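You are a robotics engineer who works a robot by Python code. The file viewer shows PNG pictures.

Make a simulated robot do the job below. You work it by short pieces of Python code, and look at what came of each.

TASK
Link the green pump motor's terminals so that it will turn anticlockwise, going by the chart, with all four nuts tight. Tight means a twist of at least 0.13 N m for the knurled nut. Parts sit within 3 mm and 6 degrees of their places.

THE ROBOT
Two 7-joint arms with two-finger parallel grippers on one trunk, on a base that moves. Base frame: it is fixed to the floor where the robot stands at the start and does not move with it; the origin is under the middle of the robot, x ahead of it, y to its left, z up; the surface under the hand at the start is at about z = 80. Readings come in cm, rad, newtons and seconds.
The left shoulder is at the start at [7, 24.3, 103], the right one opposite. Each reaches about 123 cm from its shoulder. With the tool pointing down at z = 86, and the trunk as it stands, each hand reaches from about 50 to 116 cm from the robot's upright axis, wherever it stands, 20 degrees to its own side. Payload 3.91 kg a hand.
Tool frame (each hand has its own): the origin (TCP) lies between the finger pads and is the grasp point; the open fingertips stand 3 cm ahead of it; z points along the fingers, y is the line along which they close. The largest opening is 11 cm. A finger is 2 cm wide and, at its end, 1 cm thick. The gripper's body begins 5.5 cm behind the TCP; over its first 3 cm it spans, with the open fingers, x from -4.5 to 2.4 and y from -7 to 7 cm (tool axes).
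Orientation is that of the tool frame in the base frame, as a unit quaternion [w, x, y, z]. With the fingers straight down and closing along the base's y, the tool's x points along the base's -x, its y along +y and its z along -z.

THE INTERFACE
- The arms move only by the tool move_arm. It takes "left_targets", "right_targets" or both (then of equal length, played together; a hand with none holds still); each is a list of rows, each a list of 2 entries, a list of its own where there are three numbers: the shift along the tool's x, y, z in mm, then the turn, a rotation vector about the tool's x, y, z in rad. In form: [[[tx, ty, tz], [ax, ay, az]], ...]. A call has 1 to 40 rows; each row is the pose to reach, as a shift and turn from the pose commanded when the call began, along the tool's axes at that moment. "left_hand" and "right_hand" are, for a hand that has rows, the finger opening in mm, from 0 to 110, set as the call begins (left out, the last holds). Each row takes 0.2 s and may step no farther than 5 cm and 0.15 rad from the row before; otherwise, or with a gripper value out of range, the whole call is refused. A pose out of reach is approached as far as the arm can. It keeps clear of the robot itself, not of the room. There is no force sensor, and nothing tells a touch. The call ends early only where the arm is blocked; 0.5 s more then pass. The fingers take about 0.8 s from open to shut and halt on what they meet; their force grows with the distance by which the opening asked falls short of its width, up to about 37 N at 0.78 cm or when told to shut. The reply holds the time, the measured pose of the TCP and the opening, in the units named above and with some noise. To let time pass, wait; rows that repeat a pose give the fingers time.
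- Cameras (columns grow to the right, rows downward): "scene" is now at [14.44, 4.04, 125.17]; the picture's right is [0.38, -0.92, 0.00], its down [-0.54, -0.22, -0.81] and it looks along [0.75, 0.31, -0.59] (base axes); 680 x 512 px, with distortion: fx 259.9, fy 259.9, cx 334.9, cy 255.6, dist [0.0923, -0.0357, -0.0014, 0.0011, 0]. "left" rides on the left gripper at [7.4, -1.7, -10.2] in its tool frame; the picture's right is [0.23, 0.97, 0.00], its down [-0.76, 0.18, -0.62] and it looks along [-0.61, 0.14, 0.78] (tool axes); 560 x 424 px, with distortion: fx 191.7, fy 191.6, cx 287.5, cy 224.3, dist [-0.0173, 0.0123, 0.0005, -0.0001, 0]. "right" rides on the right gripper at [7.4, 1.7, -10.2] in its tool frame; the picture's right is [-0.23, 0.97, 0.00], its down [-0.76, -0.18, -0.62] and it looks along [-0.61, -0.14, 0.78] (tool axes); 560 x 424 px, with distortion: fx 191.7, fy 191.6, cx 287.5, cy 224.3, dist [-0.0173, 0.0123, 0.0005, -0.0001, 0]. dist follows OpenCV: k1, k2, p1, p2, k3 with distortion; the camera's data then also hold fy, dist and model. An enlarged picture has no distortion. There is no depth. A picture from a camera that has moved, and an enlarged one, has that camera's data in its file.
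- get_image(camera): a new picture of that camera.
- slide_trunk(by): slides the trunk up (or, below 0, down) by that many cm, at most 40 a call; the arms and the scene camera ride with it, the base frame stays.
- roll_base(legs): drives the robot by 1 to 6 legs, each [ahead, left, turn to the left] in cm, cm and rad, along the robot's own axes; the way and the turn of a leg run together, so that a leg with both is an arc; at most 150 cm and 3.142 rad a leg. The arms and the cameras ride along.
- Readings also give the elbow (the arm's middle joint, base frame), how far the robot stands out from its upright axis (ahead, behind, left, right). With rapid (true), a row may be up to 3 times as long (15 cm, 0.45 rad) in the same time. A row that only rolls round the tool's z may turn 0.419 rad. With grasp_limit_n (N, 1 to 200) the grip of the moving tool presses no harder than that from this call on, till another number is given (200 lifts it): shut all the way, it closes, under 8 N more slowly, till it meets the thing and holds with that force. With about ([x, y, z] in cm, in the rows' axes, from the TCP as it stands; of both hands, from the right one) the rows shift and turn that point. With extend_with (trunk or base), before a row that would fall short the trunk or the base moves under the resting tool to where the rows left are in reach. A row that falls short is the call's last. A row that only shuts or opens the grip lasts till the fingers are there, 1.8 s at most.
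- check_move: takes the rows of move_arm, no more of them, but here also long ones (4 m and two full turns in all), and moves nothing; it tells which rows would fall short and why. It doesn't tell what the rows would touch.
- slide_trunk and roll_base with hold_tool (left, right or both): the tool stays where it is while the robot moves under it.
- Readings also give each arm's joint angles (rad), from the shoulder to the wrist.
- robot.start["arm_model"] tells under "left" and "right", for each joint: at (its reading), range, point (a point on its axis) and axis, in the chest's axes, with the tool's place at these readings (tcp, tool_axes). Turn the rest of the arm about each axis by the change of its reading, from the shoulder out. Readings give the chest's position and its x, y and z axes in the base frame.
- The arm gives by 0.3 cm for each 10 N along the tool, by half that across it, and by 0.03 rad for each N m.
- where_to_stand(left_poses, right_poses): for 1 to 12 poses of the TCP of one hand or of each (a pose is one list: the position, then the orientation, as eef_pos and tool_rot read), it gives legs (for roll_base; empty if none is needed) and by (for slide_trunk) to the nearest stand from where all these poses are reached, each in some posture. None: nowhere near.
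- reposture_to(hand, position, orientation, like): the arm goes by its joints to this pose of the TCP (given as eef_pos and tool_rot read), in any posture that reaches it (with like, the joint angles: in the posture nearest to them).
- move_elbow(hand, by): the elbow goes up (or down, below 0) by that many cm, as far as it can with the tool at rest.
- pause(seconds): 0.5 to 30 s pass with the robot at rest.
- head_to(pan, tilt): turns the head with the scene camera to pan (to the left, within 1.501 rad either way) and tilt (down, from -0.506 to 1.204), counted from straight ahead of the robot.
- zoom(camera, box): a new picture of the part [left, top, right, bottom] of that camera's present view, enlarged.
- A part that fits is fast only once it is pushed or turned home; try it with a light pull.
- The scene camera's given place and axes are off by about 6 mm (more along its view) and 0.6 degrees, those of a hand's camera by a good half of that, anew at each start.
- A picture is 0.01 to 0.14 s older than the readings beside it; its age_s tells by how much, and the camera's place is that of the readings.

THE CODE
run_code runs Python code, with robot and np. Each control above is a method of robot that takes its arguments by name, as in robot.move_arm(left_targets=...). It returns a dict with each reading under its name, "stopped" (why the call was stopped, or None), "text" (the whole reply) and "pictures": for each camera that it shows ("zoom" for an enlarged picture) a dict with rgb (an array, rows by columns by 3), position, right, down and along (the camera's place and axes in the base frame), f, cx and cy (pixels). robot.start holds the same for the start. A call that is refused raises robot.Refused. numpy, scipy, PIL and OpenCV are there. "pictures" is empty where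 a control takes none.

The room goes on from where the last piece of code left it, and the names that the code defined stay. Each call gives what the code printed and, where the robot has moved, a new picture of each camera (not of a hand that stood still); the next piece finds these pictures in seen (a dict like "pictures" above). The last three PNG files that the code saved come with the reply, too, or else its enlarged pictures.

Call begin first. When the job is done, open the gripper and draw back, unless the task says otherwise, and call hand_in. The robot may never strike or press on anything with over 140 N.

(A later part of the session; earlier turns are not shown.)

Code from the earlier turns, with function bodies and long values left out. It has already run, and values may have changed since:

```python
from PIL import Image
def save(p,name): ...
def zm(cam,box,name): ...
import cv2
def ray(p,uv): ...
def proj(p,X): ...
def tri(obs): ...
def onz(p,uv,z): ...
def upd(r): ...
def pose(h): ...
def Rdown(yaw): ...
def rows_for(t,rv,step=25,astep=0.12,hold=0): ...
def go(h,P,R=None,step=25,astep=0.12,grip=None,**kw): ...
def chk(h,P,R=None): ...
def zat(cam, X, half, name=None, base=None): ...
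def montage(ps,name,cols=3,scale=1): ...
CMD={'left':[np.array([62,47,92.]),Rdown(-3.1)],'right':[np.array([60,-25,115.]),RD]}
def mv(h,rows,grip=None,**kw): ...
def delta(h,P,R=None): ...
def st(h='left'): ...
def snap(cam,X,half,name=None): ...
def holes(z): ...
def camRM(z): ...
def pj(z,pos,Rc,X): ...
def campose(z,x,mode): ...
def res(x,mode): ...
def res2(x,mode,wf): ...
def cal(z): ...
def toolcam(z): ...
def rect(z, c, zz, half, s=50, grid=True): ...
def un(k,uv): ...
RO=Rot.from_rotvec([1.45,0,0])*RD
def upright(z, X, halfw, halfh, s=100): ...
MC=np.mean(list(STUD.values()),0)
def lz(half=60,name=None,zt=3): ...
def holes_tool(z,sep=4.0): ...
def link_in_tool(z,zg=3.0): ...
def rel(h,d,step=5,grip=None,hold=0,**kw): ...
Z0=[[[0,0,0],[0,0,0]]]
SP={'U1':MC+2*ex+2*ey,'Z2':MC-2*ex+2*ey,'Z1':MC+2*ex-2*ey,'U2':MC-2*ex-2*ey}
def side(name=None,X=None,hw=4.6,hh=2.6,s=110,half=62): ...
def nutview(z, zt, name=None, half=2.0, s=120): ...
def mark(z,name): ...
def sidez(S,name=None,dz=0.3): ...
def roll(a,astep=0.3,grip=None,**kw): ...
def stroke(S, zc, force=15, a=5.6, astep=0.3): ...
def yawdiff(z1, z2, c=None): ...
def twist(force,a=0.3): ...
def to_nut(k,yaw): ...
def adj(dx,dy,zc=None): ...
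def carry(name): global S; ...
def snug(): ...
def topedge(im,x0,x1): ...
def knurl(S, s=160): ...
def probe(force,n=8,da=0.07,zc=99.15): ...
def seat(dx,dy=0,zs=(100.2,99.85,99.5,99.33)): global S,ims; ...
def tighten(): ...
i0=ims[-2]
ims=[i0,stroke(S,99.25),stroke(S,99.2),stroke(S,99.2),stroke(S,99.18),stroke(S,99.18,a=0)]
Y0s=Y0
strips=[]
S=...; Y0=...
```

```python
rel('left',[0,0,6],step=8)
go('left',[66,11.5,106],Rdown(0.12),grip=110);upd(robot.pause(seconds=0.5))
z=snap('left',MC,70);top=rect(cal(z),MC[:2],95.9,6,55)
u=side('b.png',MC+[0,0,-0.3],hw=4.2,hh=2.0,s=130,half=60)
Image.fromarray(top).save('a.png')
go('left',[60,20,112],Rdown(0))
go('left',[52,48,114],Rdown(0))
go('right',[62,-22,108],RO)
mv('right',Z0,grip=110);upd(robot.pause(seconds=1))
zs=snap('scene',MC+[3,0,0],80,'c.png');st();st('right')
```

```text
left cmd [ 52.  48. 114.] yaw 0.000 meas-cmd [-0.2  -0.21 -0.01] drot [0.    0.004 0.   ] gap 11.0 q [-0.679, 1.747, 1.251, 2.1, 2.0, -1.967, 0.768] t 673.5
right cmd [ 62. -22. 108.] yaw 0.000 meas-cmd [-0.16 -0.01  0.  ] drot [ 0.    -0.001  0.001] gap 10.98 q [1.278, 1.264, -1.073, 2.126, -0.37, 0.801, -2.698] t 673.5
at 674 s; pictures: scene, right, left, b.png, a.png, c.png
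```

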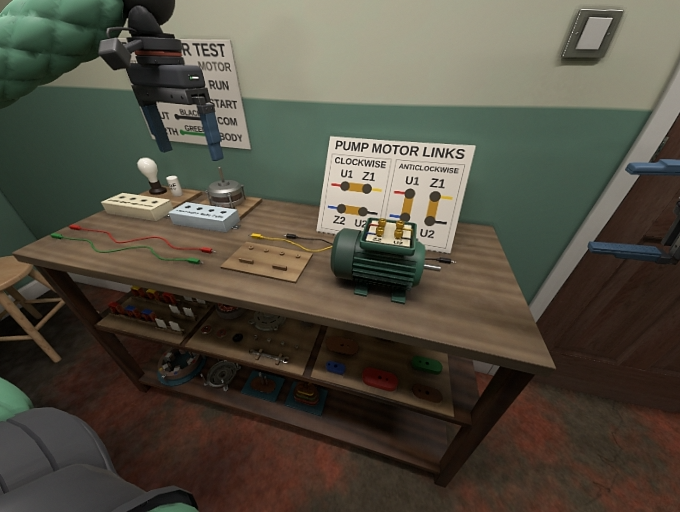

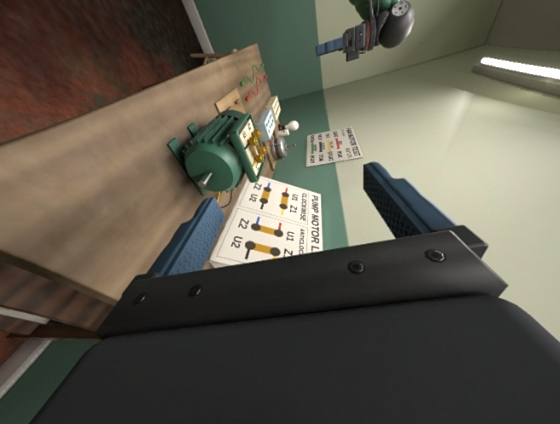

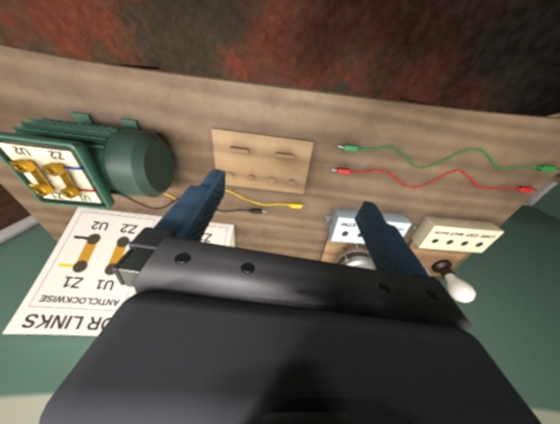

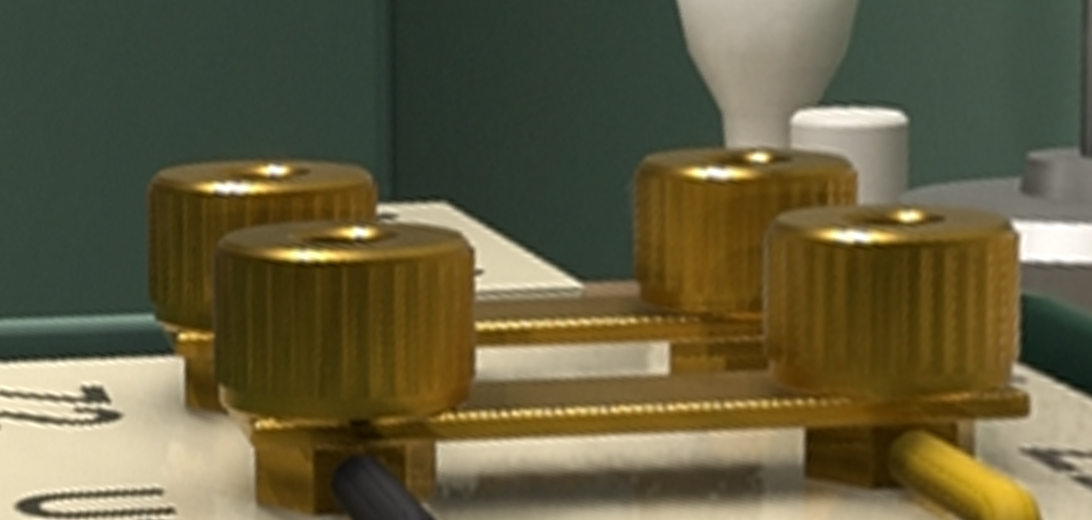

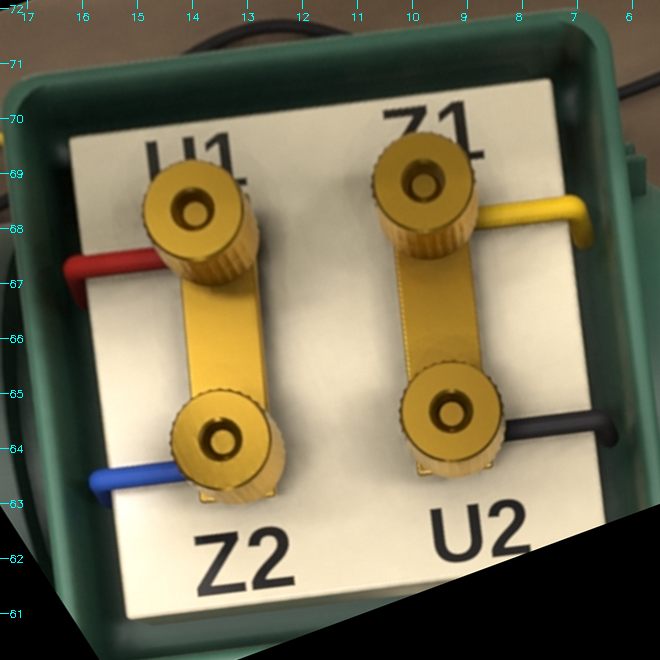

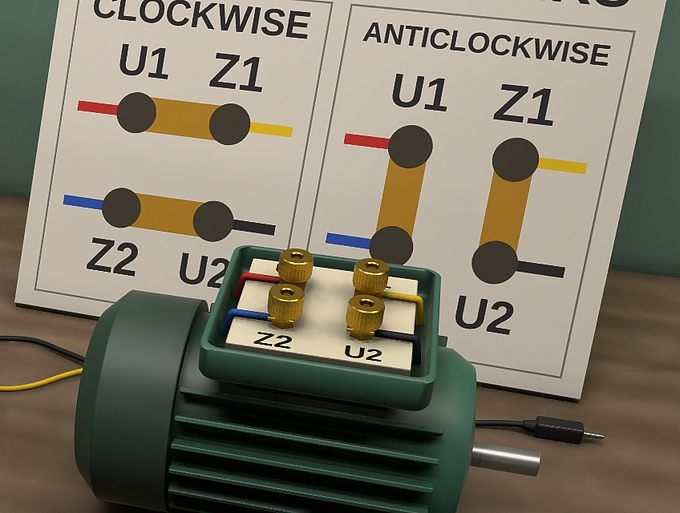

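Request:
hand_in()

```text
Handed in.
```

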